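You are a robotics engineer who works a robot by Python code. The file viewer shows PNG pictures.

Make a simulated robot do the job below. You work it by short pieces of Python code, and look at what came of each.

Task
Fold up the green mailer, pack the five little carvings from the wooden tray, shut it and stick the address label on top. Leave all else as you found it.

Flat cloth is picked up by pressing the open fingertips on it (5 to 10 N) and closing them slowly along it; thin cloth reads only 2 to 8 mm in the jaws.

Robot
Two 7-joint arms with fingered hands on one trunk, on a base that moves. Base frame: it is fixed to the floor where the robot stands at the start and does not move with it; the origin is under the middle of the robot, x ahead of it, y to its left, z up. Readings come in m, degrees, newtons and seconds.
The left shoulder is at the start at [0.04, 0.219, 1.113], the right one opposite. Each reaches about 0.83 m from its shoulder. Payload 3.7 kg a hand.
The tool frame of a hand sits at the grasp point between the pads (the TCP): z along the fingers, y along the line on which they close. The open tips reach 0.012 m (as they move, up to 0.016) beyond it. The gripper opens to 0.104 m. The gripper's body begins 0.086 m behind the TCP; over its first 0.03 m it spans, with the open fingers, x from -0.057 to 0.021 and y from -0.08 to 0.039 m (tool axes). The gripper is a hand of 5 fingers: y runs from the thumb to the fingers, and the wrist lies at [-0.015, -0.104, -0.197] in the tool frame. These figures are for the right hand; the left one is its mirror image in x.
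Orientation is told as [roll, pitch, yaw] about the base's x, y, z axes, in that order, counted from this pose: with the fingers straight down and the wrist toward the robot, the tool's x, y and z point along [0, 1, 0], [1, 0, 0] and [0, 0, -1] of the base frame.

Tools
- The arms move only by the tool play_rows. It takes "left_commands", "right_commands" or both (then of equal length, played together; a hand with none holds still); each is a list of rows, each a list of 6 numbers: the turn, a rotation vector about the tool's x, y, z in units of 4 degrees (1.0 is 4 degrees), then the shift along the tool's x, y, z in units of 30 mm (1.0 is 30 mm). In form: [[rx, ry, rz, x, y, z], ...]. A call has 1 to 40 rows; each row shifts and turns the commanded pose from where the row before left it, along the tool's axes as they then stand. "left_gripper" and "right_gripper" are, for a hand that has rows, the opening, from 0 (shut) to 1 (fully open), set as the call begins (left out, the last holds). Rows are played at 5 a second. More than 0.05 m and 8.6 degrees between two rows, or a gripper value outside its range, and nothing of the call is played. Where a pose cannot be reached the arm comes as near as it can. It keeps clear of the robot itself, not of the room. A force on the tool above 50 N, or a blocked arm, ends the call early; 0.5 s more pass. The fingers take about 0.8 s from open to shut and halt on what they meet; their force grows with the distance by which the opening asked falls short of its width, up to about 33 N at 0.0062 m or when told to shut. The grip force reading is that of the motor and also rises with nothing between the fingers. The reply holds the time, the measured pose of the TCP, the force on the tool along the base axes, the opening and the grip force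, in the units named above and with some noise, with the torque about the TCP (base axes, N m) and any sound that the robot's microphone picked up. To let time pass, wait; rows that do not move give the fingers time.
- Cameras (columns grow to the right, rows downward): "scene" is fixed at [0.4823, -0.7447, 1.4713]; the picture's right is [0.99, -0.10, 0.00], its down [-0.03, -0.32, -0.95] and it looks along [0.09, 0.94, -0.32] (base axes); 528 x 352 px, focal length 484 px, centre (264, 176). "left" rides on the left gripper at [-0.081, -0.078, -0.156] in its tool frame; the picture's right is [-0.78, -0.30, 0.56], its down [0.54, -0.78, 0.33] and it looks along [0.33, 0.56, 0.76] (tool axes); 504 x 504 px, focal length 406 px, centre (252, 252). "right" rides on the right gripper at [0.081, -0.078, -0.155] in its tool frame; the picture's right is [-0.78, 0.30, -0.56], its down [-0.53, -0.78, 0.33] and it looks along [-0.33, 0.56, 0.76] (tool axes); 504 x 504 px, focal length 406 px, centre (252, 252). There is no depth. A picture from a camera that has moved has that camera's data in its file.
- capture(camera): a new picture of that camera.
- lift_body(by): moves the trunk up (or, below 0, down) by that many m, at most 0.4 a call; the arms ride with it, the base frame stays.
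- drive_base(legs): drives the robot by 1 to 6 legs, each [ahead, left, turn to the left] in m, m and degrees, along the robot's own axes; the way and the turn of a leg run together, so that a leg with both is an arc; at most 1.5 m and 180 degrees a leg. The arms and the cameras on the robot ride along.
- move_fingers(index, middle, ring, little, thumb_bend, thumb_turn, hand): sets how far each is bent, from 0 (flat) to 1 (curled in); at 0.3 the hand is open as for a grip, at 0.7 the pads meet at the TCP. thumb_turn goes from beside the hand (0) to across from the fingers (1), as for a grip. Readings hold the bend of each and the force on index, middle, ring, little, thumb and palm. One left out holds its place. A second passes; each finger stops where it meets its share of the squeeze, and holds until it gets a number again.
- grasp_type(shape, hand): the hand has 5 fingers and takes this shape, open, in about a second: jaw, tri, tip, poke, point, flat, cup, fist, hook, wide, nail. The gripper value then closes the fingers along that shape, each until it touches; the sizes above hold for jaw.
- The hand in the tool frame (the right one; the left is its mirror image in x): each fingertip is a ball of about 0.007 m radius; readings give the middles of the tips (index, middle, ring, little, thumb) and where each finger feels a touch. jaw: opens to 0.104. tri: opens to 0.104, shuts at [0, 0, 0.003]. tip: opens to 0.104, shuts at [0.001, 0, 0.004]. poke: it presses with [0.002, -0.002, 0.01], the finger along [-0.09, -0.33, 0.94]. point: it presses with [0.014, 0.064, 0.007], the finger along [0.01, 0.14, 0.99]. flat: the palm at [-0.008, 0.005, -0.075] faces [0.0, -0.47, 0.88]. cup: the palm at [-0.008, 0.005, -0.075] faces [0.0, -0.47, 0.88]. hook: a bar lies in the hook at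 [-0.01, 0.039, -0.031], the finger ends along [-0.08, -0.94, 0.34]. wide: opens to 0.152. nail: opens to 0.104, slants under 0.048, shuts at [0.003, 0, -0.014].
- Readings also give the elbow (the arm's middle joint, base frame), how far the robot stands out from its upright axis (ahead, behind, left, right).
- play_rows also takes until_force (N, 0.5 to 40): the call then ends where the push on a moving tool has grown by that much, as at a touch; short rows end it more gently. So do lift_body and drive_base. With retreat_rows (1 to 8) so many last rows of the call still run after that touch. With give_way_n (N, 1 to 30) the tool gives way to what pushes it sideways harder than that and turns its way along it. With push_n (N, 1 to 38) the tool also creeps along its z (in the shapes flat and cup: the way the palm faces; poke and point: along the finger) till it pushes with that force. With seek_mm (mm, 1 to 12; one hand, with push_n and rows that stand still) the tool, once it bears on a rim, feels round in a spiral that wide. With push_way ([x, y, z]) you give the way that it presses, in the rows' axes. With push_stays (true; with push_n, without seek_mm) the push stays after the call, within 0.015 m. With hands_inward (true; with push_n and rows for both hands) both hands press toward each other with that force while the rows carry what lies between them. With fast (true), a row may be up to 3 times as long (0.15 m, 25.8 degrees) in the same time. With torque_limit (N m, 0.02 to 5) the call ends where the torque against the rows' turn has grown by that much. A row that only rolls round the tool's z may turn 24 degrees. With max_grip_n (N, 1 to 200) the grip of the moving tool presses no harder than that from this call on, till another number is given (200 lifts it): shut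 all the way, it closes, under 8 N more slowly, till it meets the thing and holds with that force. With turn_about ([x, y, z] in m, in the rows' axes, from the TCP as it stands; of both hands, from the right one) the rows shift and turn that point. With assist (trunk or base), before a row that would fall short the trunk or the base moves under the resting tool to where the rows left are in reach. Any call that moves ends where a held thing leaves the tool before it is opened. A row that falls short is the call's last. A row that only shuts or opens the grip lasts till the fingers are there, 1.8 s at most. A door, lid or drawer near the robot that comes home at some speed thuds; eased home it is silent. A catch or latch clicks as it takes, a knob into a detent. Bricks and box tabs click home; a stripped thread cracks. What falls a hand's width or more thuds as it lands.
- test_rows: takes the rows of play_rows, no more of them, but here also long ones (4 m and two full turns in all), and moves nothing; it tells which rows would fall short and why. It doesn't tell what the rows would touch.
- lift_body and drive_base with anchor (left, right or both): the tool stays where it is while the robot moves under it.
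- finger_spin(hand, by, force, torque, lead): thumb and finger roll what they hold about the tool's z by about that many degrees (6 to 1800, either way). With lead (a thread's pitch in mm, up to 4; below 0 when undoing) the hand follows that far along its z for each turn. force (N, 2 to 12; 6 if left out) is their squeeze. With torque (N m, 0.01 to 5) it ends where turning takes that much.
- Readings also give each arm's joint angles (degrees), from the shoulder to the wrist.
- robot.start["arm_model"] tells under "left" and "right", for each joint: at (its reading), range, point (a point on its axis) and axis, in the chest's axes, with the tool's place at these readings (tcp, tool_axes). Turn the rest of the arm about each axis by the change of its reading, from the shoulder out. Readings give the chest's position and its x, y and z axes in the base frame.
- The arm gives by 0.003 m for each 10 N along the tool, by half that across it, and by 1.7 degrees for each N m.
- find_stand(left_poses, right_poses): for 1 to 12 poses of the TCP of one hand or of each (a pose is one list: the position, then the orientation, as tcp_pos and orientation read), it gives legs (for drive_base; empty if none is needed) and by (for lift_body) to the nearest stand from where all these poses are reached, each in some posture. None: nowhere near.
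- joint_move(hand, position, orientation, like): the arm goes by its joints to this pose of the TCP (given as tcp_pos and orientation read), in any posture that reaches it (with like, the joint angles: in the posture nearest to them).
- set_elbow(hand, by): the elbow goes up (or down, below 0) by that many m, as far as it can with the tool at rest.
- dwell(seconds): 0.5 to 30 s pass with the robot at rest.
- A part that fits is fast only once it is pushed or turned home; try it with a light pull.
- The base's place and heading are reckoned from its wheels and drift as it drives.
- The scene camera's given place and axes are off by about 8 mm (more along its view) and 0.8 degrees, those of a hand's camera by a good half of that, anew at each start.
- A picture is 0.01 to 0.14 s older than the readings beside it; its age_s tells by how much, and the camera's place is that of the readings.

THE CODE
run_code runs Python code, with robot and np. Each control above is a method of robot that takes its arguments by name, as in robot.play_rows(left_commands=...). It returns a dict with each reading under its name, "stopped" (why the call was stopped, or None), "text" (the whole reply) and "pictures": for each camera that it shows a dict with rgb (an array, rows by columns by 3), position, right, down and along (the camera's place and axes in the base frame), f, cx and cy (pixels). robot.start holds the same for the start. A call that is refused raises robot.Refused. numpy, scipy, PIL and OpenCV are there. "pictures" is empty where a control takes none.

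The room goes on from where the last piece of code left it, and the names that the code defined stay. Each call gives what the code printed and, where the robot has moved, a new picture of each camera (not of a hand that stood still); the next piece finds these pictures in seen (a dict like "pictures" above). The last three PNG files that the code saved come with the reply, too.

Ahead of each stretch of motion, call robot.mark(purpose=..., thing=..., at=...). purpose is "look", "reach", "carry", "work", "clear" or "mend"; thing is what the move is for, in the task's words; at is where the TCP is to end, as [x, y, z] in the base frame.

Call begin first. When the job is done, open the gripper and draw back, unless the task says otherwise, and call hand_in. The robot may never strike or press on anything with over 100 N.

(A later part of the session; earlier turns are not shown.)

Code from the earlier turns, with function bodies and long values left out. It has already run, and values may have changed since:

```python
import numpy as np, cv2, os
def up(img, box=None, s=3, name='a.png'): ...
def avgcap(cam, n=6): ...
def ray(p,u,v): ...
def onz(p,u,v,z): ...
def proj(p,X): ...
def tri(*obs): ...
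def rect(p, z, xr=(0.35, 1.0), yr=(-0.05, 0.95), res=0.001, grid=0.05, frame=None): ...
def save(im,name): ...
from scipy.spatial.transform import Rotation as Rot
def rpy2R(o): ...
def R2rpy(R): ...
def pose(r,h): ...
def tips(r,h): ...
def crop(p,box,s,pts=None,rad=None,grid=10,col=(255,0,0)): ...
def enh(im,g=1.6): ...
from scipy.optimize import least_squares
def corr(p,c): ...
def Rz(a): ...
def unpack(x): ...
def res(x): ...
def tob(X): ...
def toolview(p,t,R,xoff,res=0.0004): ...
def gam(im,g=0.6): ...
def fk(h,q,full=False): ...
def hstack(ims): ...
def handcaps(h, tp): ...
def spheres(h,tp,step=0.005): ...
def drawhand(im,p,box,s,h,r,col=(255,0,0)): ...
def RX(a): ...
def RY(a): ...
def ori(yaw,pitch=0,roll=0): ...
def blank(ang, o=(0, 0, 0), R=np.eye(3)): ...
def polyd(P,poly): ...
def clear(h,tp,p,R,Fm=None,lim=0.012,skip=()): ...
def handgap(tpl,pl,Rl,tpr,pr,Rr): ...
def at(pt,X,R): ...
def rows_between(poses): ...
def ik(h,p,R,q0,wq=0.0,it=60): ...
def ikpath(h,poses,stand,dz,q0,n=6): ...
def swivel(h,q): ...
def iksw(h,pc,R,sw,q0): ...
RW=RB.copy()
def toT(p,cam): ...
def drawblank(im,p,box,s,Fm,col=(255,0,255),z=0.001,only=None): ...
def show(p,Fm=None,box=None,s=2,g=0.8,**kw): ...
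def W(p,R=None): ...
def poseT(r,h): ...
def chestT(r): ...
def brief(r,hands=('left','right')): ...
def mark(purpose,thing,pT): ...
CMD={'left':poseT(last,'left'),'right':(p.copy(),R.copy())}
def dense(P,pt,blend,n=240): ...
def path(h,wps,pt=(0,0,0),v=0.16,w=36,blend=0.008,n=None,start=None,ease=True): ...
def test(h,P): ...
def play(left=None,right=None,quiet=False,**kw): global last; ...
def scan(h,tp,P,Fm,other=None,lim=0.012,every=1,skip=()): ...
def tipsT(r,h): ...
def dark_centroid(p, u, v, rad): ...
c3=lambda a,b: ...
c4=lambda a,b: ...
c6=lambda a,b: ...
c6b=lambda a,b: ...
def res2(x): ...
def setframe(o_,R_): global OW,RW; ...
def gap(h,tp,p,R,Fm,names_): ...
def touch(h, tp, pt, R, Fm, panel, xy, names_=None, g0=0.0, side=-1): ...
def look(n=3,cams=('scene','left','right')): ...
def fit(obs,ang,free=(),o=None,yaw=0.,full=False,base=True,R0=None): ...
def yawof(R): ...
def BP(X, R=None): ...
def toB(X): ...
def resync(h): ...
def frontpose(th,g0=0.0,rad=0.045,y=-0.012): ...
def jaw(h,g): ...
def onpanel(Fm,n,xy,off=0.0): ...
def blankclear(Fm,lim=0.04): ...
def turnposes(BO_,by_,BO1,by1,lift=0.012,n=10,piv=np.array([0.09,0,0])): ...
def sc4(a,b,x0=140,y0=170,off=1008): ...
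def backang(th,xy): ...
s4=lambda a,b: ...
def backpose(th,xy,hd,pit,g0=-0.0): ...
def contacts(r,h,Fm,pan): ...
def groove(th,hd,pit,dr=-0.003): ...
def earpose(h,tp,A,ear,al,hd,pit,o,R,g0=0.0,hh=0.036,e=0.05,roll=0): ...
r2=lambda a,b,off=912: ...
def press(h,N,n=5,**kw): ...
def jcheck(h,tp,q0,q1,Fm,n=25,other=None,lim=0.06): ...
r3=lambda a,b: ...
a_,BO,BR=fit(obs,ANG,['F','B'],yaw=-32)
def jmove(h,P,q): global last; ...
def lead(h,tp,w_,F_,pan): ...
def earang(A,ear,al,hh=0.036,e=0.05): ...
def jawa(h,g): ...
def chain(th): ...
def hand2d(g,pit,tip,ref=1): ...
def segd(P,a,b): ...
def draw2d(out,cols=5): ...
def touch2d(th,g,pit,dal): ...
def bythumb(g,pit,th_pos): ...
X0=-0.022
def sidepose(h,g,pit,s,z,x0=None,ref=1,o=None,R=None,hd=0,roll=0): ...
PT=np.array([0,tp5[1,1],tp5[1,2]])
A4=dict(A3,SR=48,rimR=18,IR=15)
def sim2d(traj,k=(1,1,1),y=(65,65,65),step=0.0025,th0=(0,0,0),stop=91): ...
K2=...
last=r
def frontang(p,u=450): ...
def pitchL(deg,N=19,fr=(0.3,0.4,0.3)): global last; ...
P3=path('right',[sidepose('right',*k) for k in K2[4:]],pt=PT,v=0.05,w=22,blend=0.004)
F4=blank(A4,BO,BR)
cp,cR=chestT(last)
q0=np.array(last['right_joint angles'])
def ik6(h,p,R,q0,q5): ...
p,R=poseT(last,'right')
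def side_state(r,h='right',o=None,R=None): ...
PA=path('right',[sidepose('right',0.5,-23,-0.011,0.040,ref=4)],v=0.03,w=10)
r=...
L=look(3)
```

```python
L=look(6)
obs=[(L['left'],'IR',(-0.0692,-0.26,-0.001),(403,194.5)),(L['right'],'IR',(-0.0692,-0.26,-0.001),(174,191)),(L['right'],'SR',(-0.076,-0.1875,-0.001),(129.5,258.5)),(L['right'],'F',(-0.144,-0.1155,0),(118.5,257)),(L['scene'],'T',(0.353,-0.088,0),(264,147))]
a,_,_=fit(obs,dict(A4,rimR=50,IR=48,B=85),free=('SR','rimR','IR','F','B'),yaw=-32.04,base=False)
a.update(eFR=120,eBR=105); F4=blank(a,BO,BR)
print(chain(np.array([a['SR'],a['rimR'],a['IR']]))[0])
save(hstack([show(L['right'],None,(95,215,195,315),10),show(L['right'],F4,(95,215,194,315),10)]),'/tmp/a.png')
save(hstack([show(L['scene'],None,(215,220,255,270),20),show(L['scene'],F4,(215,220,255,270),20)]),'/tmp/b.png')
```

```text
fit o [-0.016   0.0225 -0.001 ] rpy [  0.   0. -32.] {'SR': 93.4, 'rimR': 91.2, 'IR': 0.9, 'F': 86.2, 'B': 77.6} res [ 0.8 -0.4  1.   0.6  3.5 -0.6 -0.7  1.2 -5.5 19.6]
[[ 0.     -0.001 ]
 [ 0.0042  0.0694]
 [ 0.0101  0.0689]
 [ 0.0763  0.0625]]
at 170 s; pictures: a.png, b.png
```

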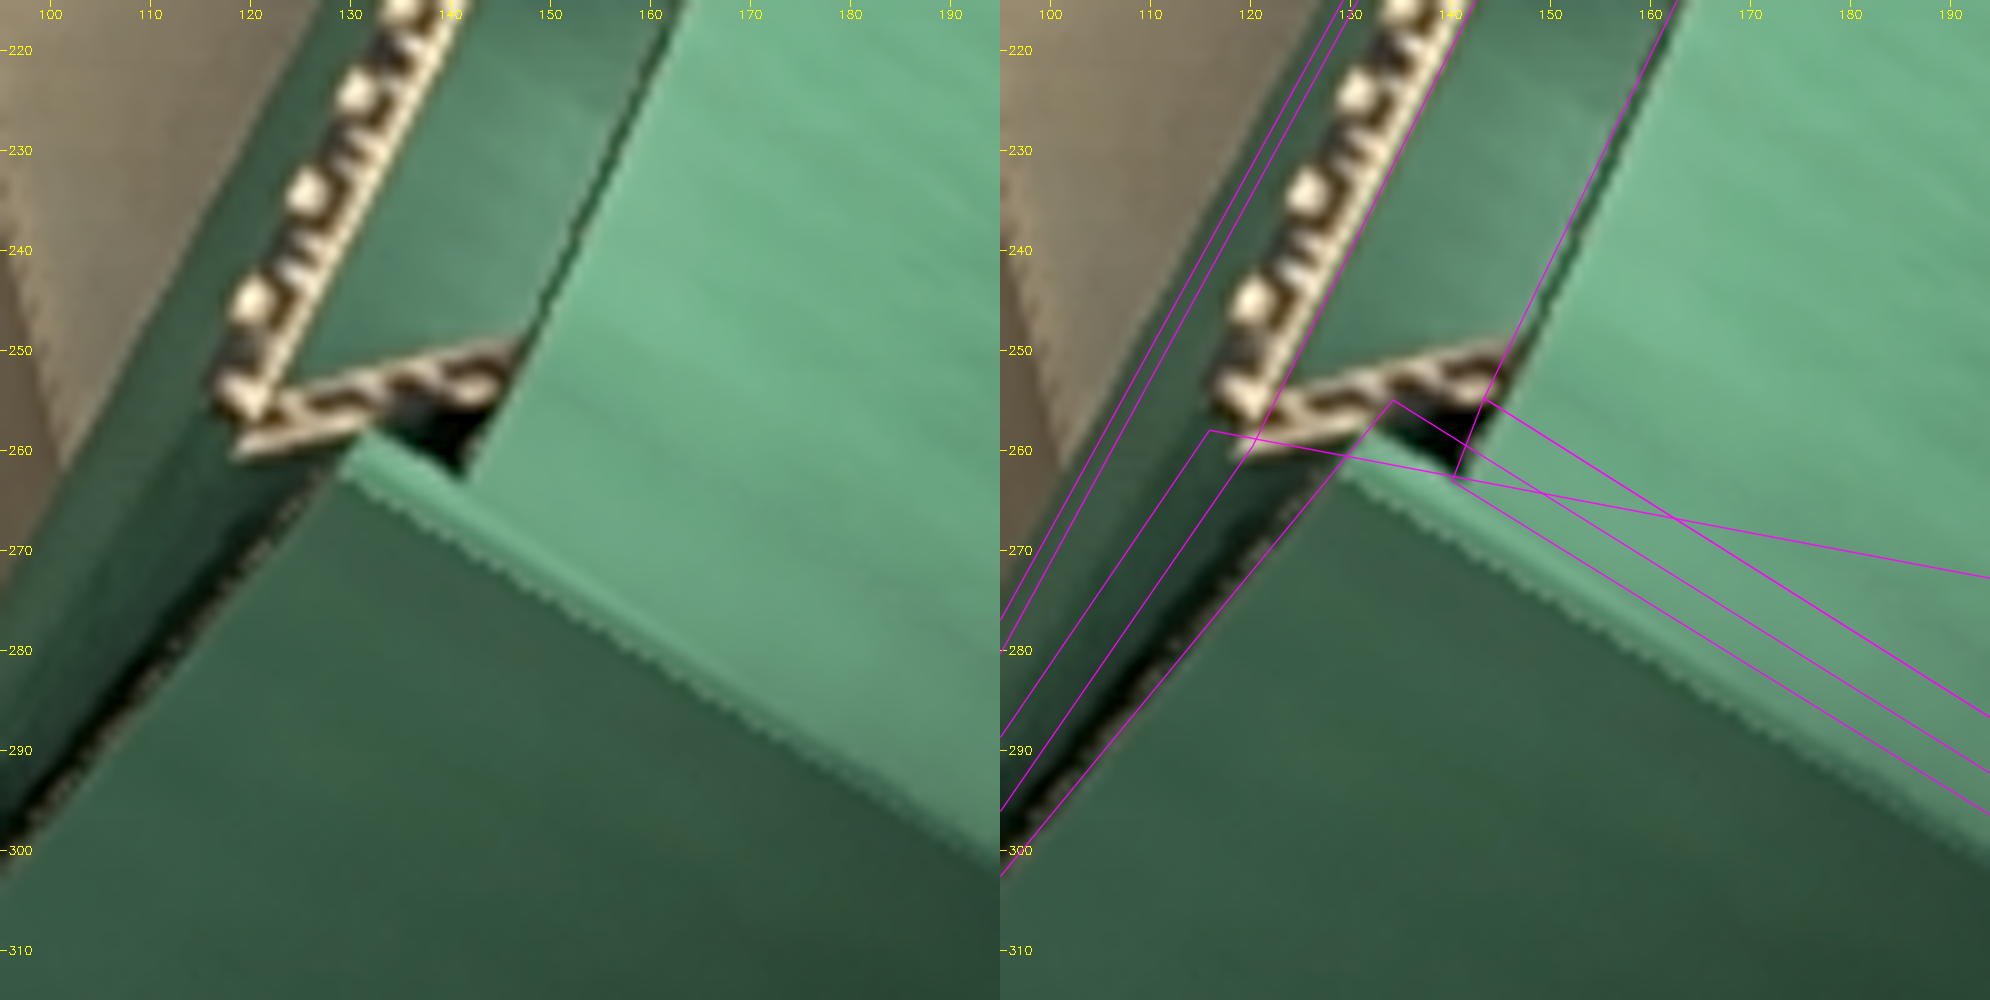

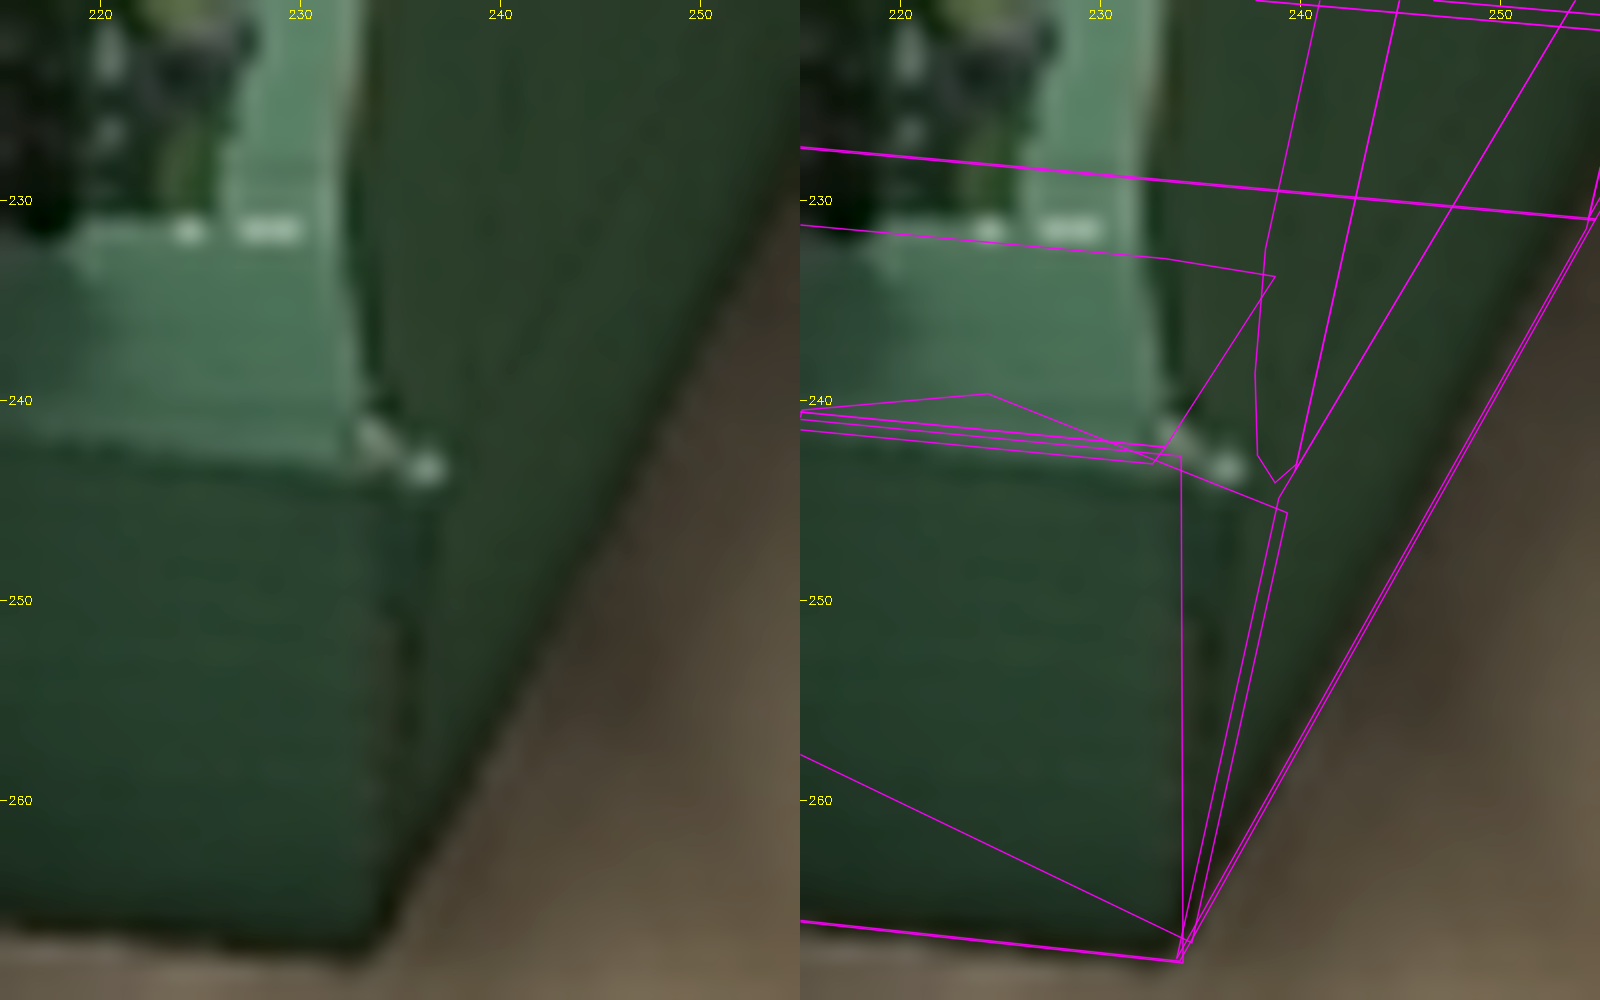

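```python
tgt=sidepose('right',0.45,-40,-0.012,0.059,ref=4)
Pm=path('right',[tgt],v=0.05,w=20); print(len(Pm),test('right',Pm))
mark('mend','right side wall of the green mailer',tgt[0])
r=play(right=Pm,right_gripper=0.45); side_state(r)
L=look(5)
save(show(L['scene'],None,(150,140,310,290),8),'/tmp/a.png')
save(hstack([show(L['left'],None,None,2)[:,:1000],show(L['right'],None,None,2)[:,:990]]),'/tmp/b.png')
```

```text
8 every row is in reach
t 171.5 stopped: None
  right T [-0.0925 -0.0585  0.0824] [  0.5 -39.5  57.7] F [-1.1 -2.2  0.8] w 0.0414 gf 1.8 ff [0.6, 0.1, 0.0, 0.1, 2.0, 0.1] q [82, 27, -116, 100, 133, 24, -49] elb [-0.26 -0.49  0.31]
  > left_touch: [-, [0.0089, 0.061, 0.0105], -, -, [-0.0058, -0.0121, -0.0008]]
  > right_touch: [[0.0088, 0.0311, 0.0122], -, -, -, [0.0003, -0.0162, 0.0057]]
  > right joints allow a turn about the tool's z of: [30.0, -10.0]
  off plan right [-0.  -0.1 -1.7] 0.6
   tips s,z [[33, 98], [34, 99], [33, 103], [23, 111], [-8, 67]] F blank [ 0.3 -2.4  0.8]
at 172 s; pictures: scene, right, a.png, b.png
```

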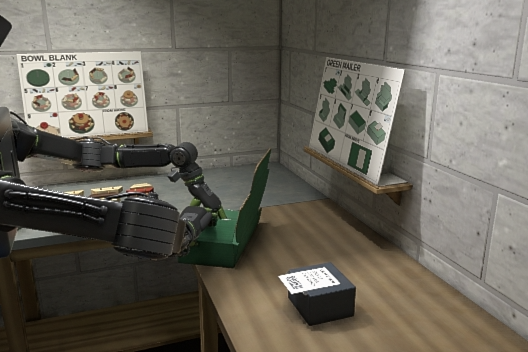

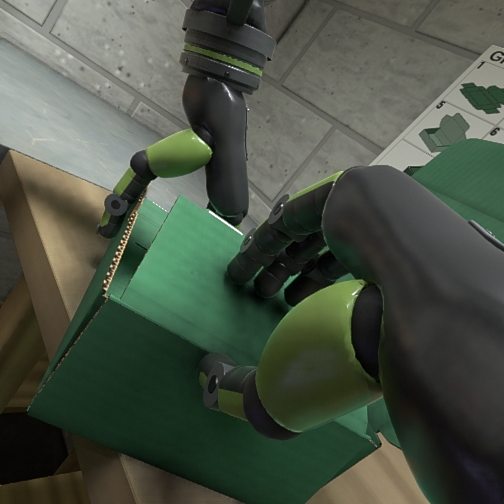

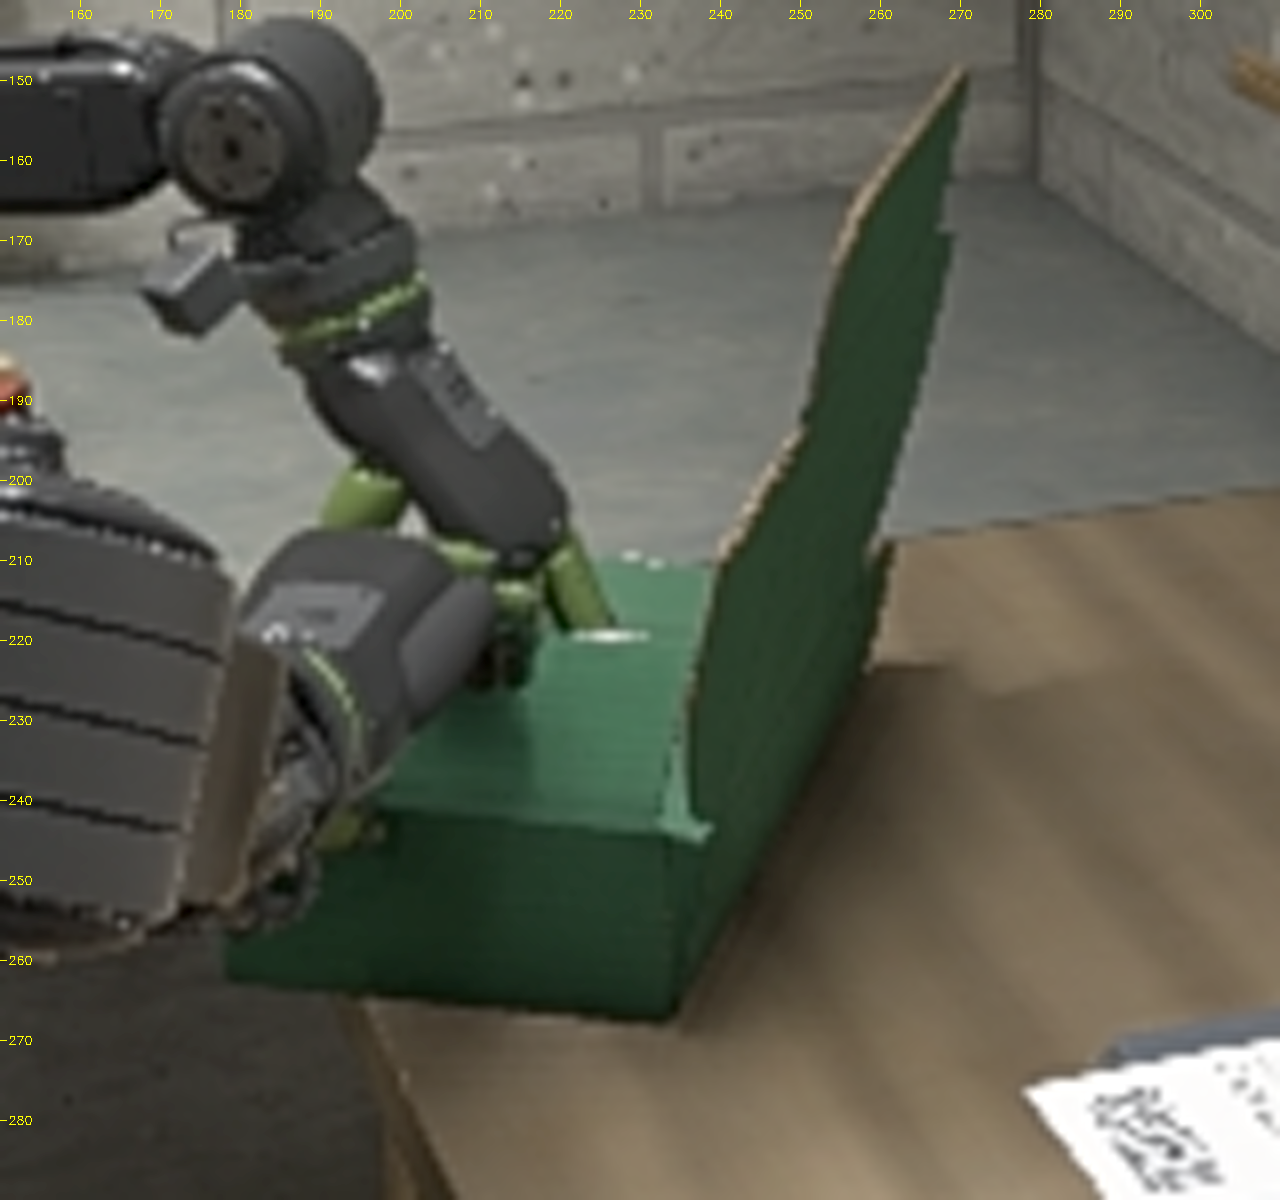

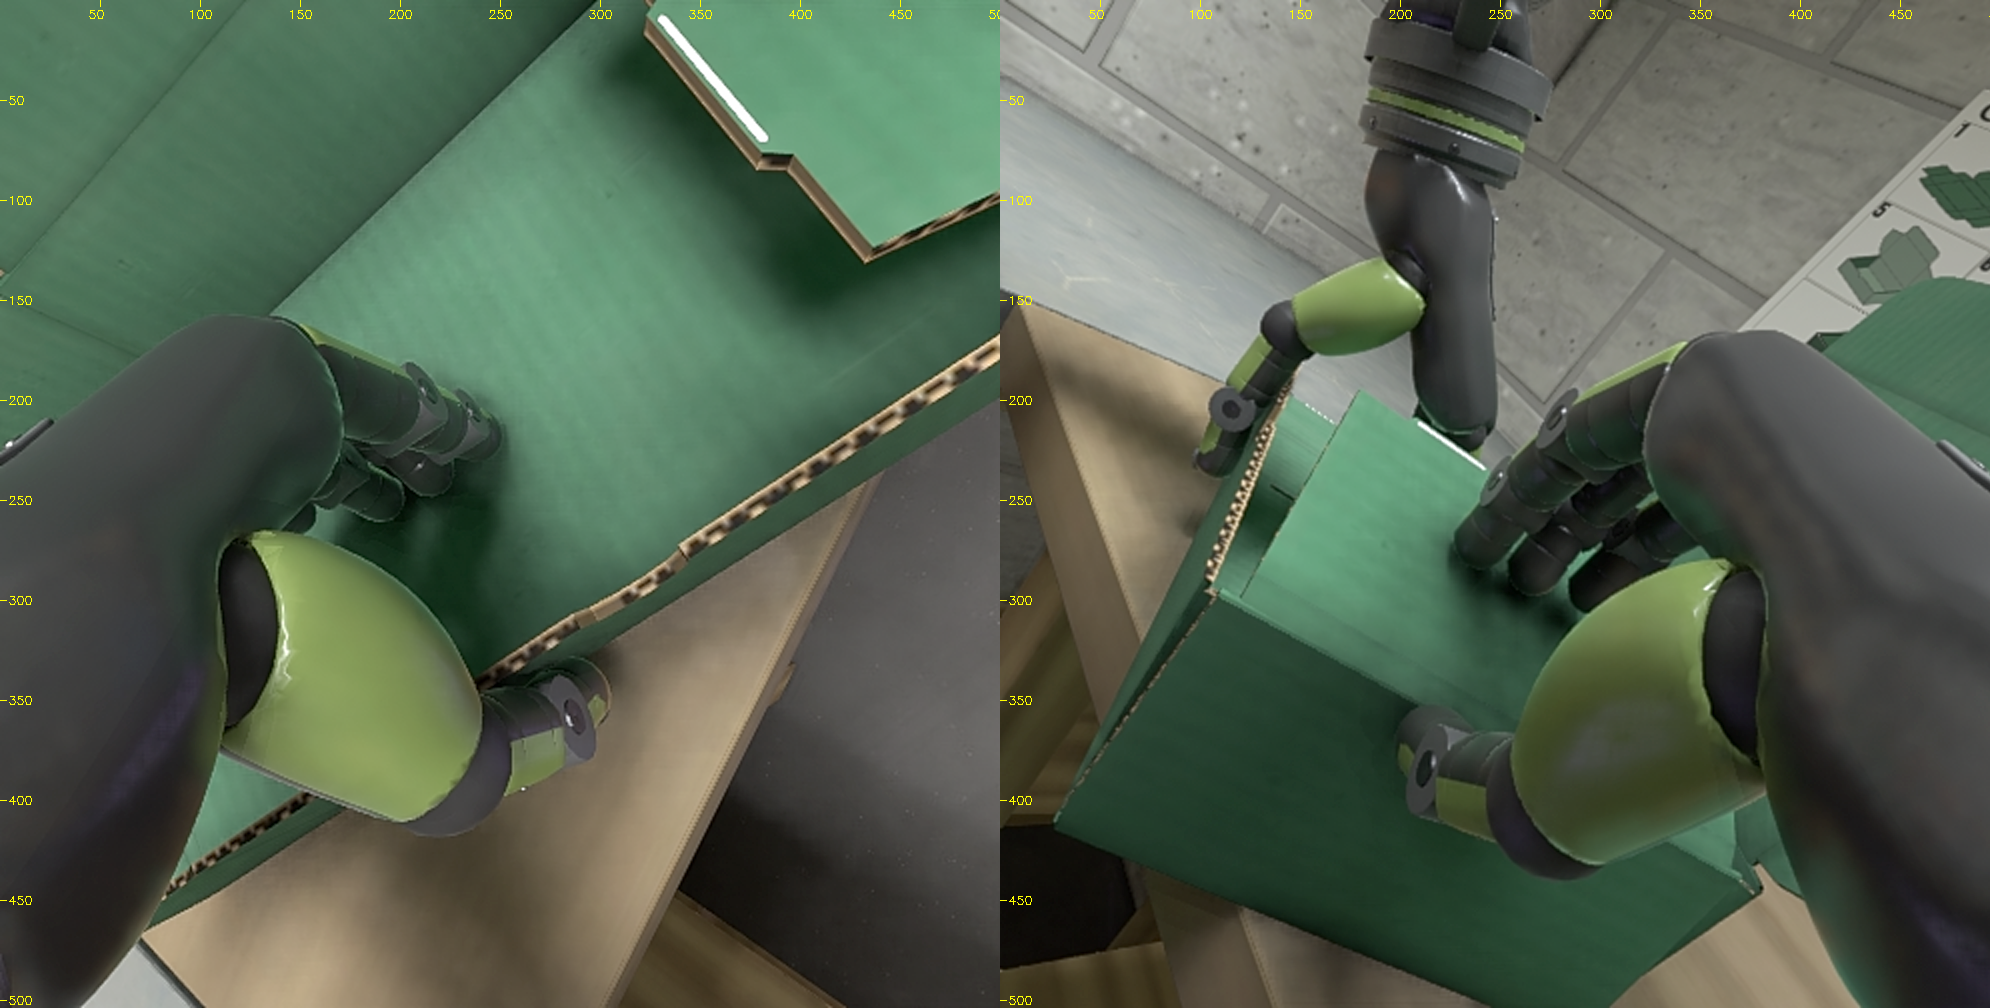

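```python
print(np.array(last['right_fingertips']),last['right_bend'])
obs=[(L['left'],'IR',(-0.0692,-0.26,-0.001),(436,124)),(L['right'],'IR',(-0.0692,-0.26,-0.001),(179.5,195)),(L['right'],'SR',(-0.076,-0.1875,-0.001),(107.5,298)),(L['right'],'F',(-0.144,-0.1155,0),(104,294)),(L['scene'],'T',(0.353,0.088,0),(270,148.5))]
a,_,_=fit(obs,dict(A4,rimR=60,IR=3,B=85),free=('SR','rimR','IR','F','B'),yaw=-32.04,base=False)
a.update(eFR=90,eBR=90); F4=blank(a,BO,BR)
save(hstack([show(L['right'],None,(85,255,165,335),12),show(L['right'],None,(330,390,410,470),12,g=0.6)]),'/tmp/a.png')
save(hstack([show(L['scene'],None,(215,220,255,270),20),show(L['right'],F4,(330,390,410,470),12,g=0.6)]),'/tmp/b.png')
```

```text
[[ 0.0053  0.0288  0.0041]
 [-0.0111  0.0311  0.0041]
 [-0.0278  0.0326  0.    ]
 [-0.0431  0.0296 -0.0128]
 [ 0.0006 -0.022   0.0017]] [0.53, 0.52, 0.5, 0.55, 0.58, 1.0]
fit o [-0.016   0.0225 -0.001 ] rpy [  0.   0. -32.] {'SR': 89.6, 'rimR': 61.9, 'IR': 0.9, 'F': 87.3, 'B': 79.1} res [ 2.4  2.   2.6  0.9  5.6 -1.2  0.1 -0.2  0.1 -0.5]
at 172 s; pictures: a.png, b.png
```

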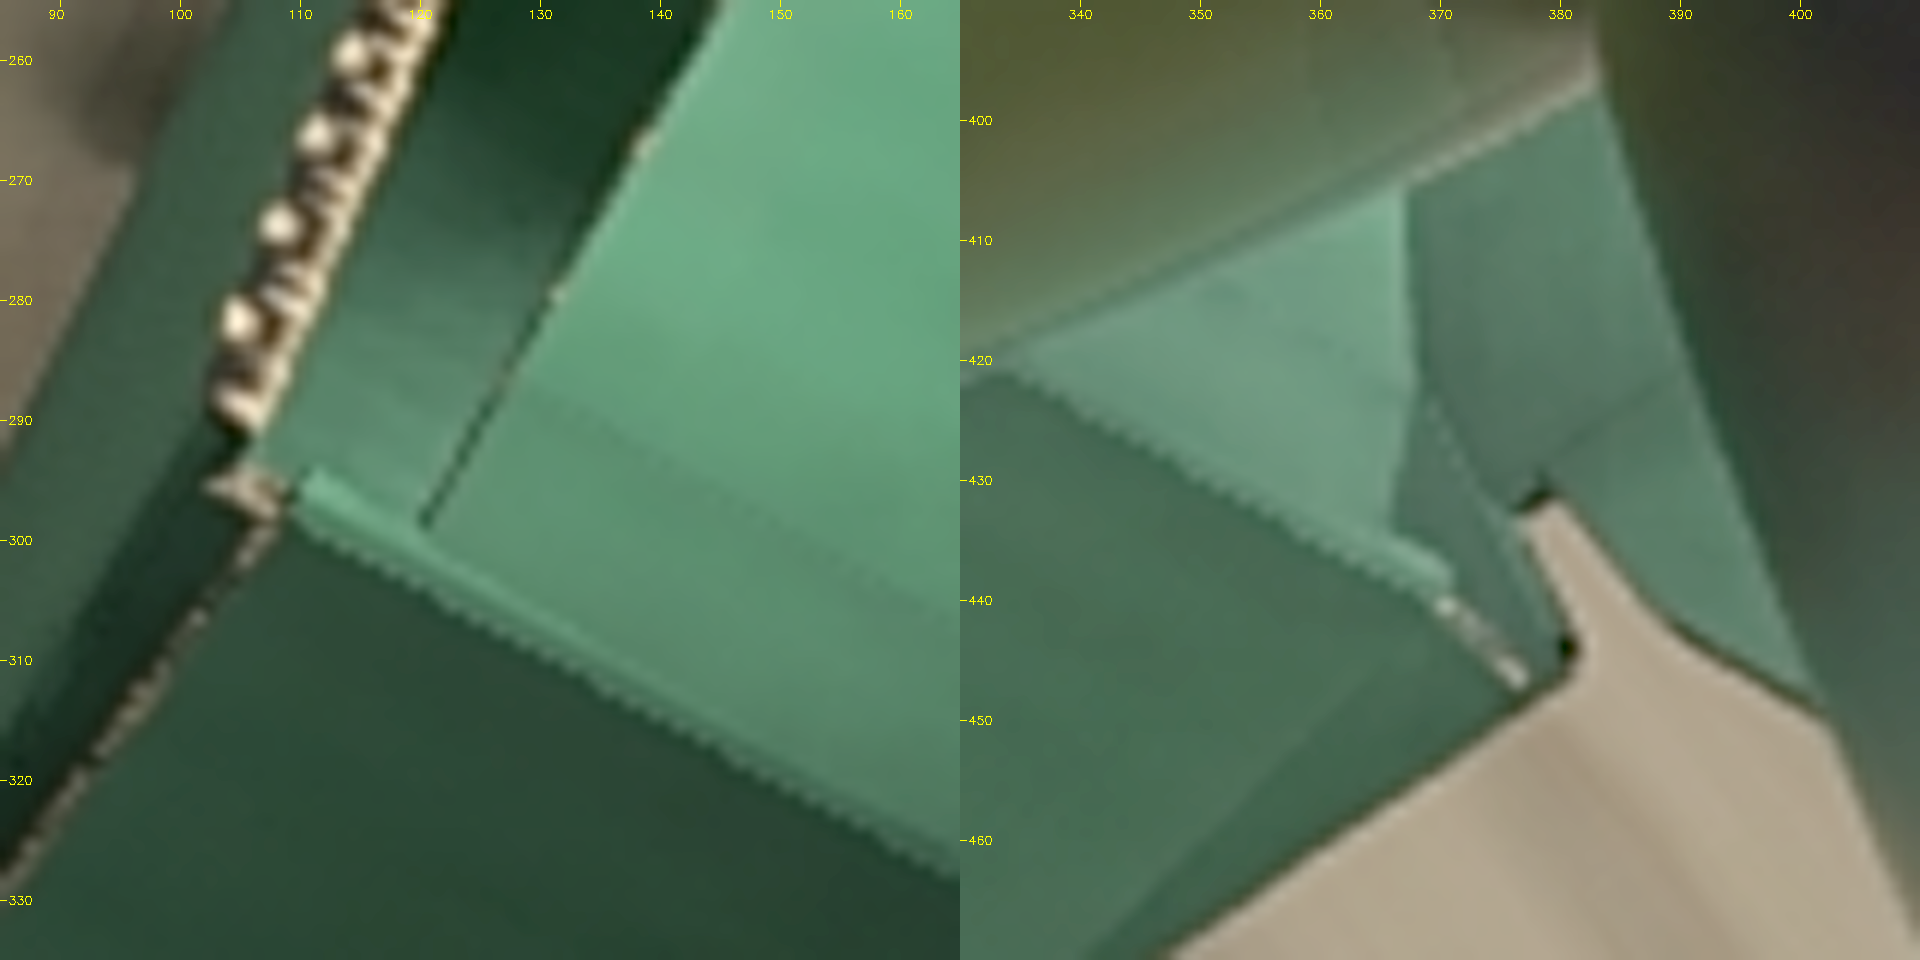

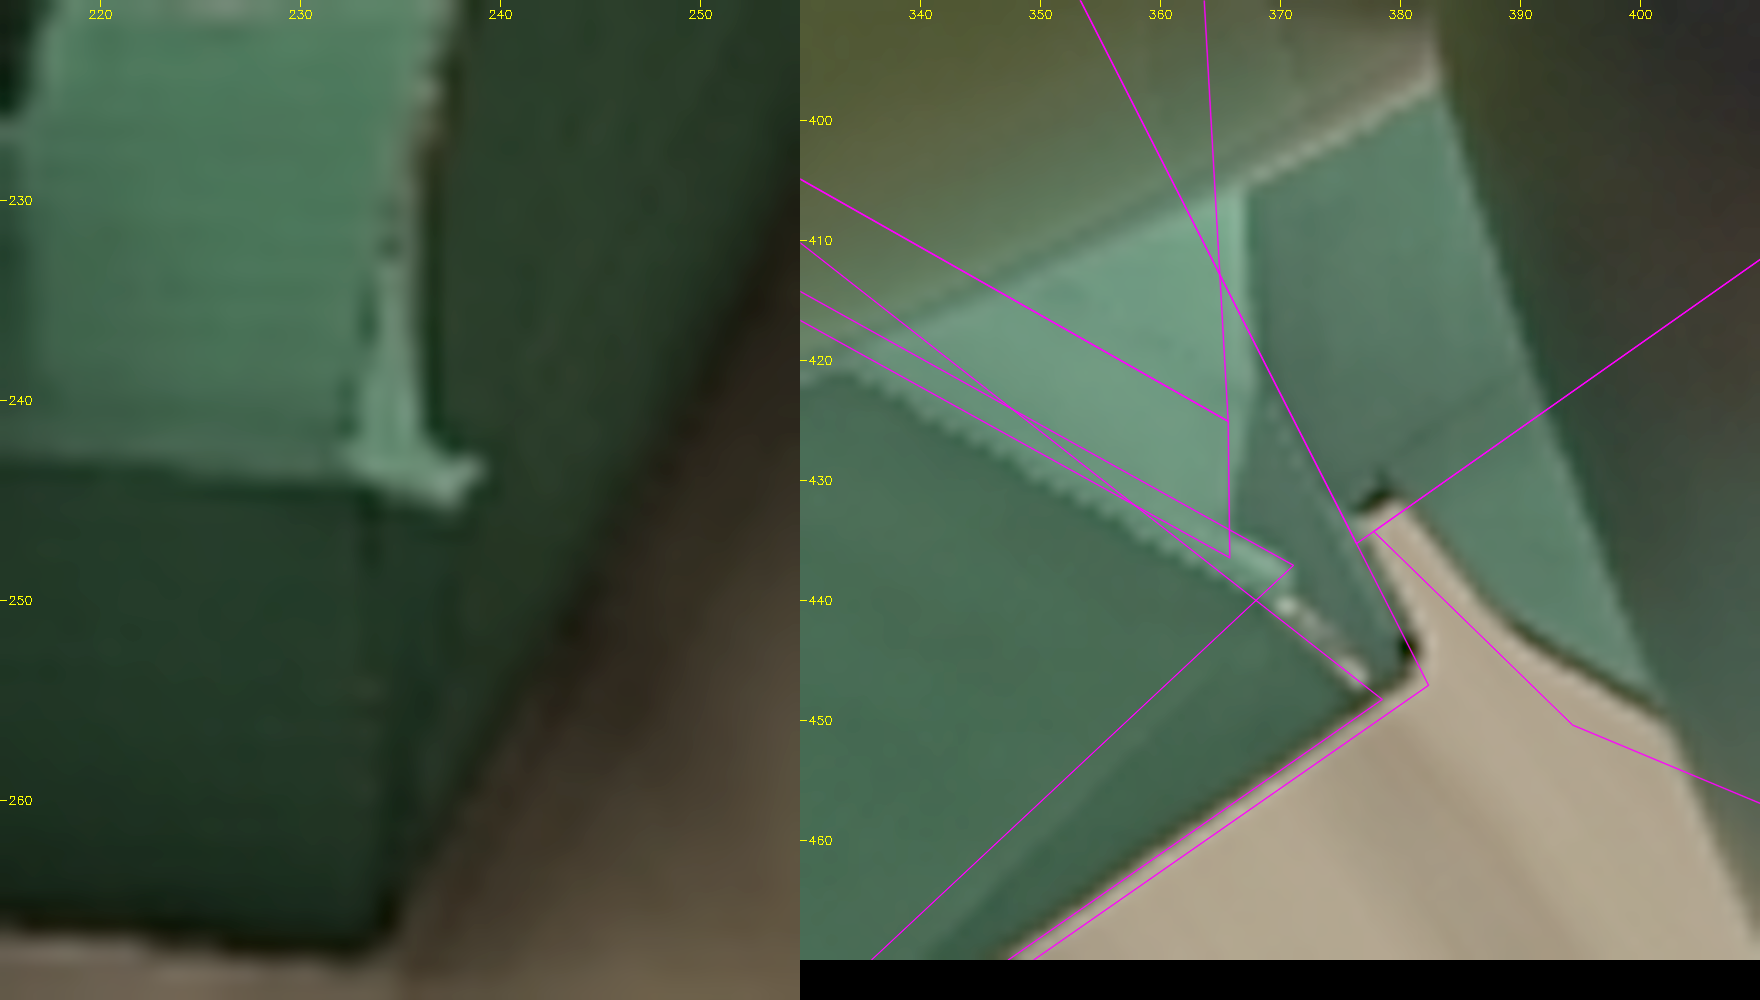

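```python
def sidepose2(h,pt,pit,s,z,x0=None,o=None,R=None,hd=0,roll=0):
    o=BO if o is None else o; R=BR if R is None else R; x0=X0 if x0 is None else x0; sg=1 if h=='right' else -1
    return at(np.array([0,pt[0],pt[1]]),o+[0,0,0.001]+R@np.array([x0,-sg*(0.117-s),z]),R@ori(sg*90+hd,pit,roll))
thb=(-0.022,0.002)
w=[sidepose2('right',thb,-30,-0.0112,0.064),sidepose2('right',thb,-24,-0.0118,0.057),sidepose2('right',thb,-23,-0.0115,0.036)]
Pm=path('right',w,pt=(0,0.03,0.004),v=0.025,w=14,blend=0.003); print(len(Pm),test('right',Pm))
mark('work','right side wall of the green mailer',w[-1][0])
r=play(right=Pm,until_force=15); side_state(r)
L=look(5)
save(show(L['scene'],None,(150,140,310,290),8),'/tmp/a.png')
save(hstack([show(L['left'],None,None,2)[:,:1000],show(L['right'],None,None,2)[:,:990]]),'/tmp/b.png')
```

```text
14 every row is in reach
t 173.1 stopped: stopped in row 6 (right hand): the held thing left the tool; the commanded pose is now the measured one
  right T [-0.0934 -0.0578  0.0779] [  0.4 -32.8  58. ] F [-0.9  0.6  1.4] w 0.0467 gf 0.0 ff [0.1, 2.0, 0.0, 0.0, 0.0, 0.0] q [90, 23, -123, 100, 145, 22, -52] elb [-0.25 -0.47  0.35]
  > left_touch: [-, [0.0085, 0.0611, 0.0098], -, -, [-0.0057, -0.0109, -0.0012]]
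  > right_touch: [-, [-0.0119, 0.0288, 0.0124], -, -, -]
  > right joints allow a turn about the tool's z of: [20.0, -190.0]
  > stopped in row 6 (right hand): the held thing left the tool; the commanded pose is now the measured one
  off plan right [-0.9  0.5 31.5] 9.8
   tips s,z [[35, 91], [35, 90], [34, 94], [29, 106], [-17, 58]] F blank [-1.1  0.1  1.4]
at 173 s; pictures: scene, right, a.png, b.png
```

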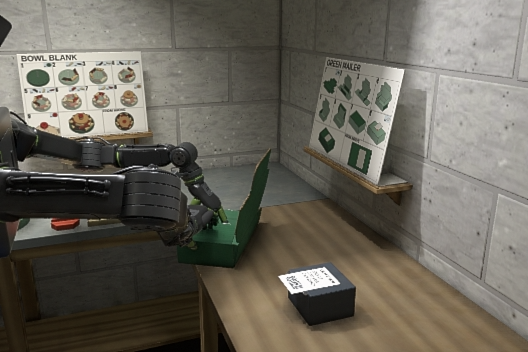

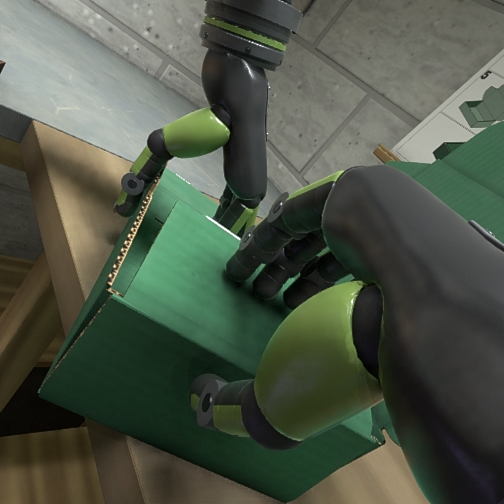

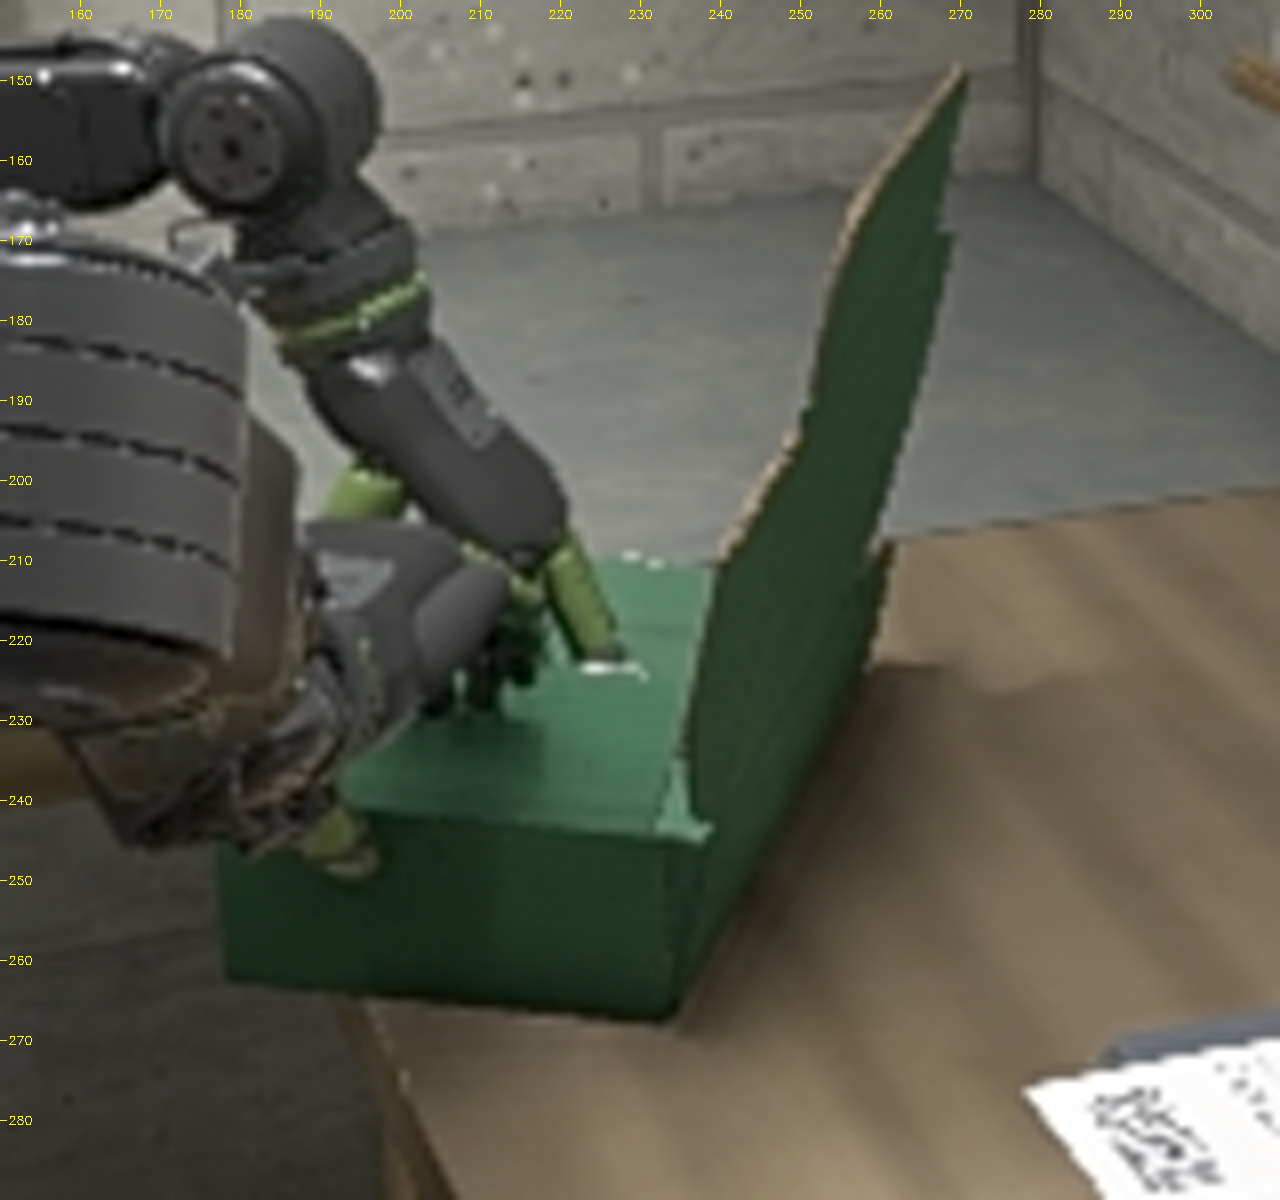

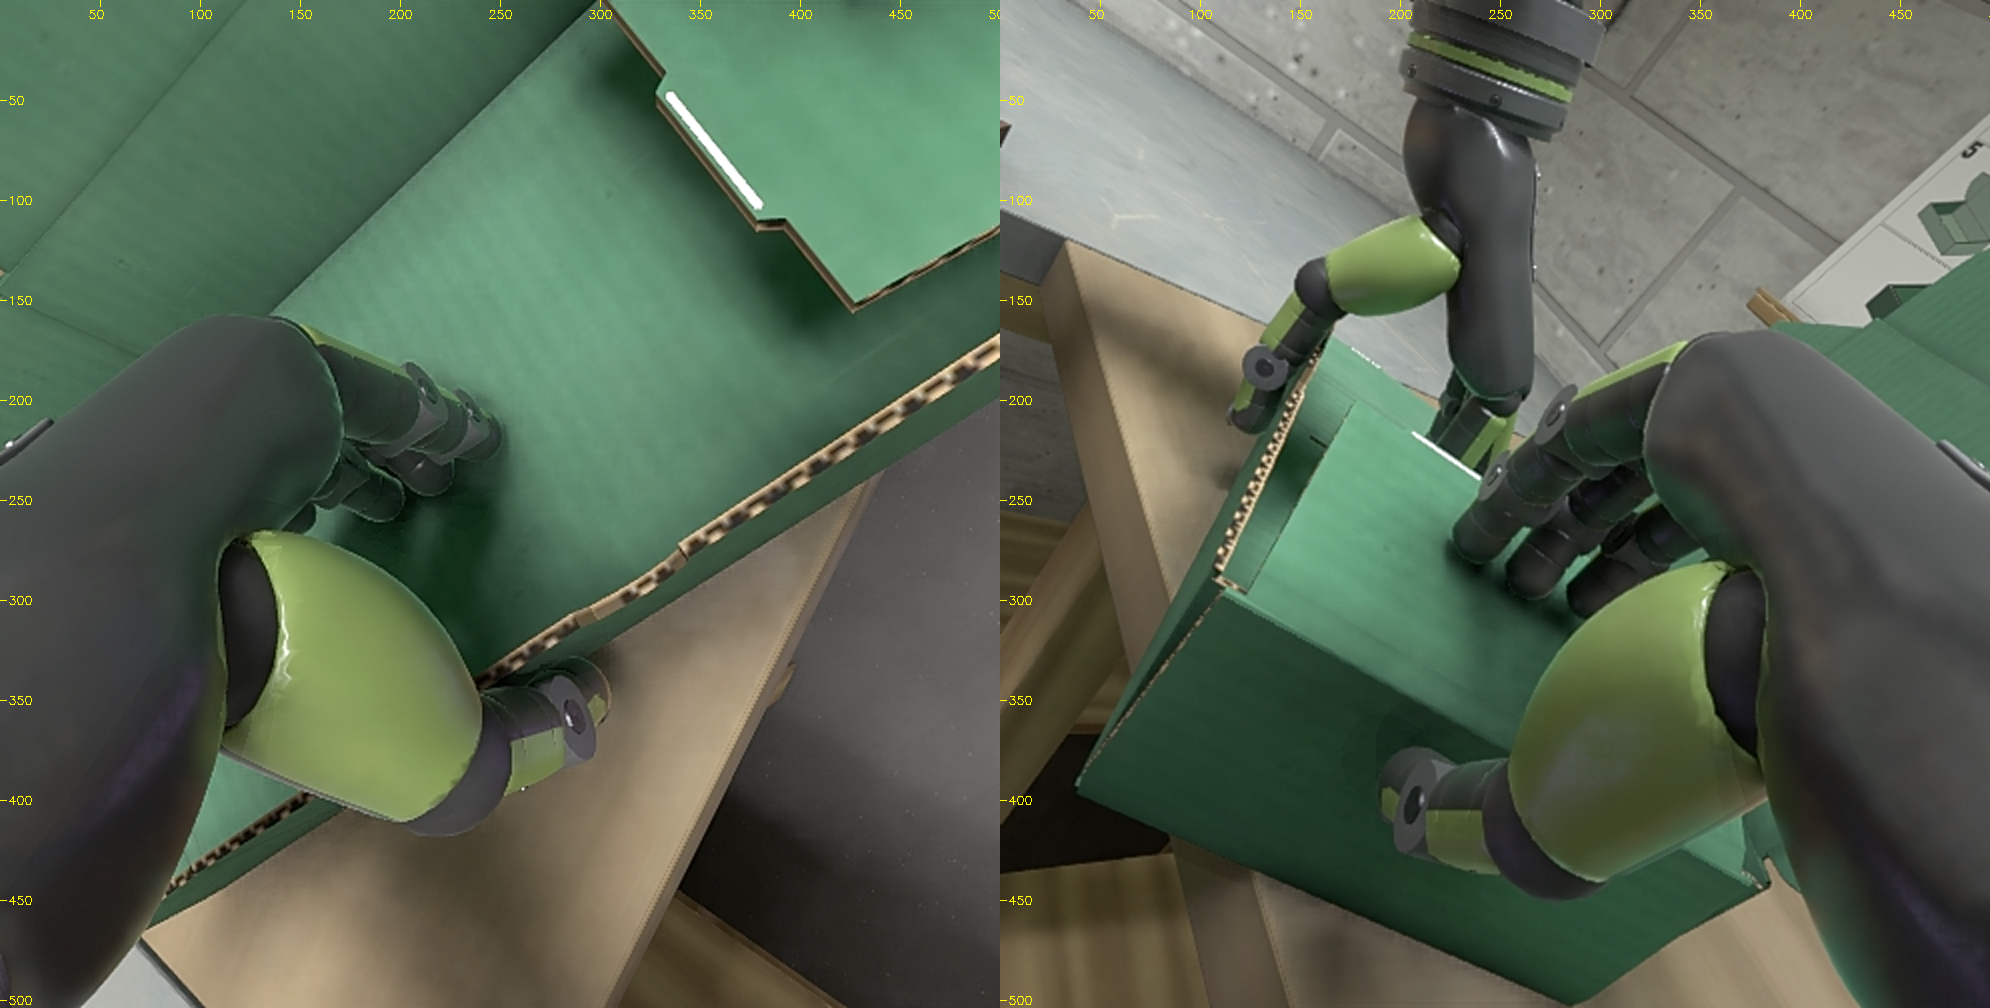

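```python
fg=(0.030,0.004)
w=[sidepose2('right',fg,-32,0.0362,0.080),sidepose2('right',fg,-30,0.0395,0.068),sidepose2('right',fg,-25,0.043,0.057)]
Pm=path('right',w,pt=(0,0.03,0.004),v=0.025,w=14,blend=0.003); print(len(Pm),test('right',Pm))
mark('work','right side wall of the green mailer',w[-1][0])
r=play(right=Pm,until_force=15); side_state(r)
L=look(5)
save(show(L['scene'],None,(150,140,310,290),8),'/tmp/a.png')
save(hstack([show(L['left'],None,None,2)[:,:1000],show(L['right'],None,None,2)[:,:990]]),'/tmp/b.png')
```

```text
10 every row is in reach
t 175.3 stopped: None
  right T [-0.0878 -0.054   0.0499] [  0.  -25.1  57.9] F [0.9 0.6 5.1] w 0.0457 gf 0.0 ff [0.6, 3.3, 0.1, 0.0, 0.1, 0.0] q [94, 16, -130, 96, 154, 20, -52] elb [-0.24 -0.43  0.37]
  > left_touch: [-, [0.0097, 0.0616, 0.0109], -, -, [-0.0061, -0.0114, -0.0008]]
  > right_touch: [[0.0055, 0.0255, 0.0074], [-0.0143, 0.0266, 0.0094], -, -, -]
  > right joints allow a turn about the tool's z of: [10.0, -170.0]
  off plan right [ 1.4 -0.9  2. ] 0.1
   tips s,z [[43, 59], [43, 59], [42, 63], [38, 75], [-13, 34]] F blank [0.4 1.  5.1]
at 175 s; pictures: scene, right, a.png, b.png
```

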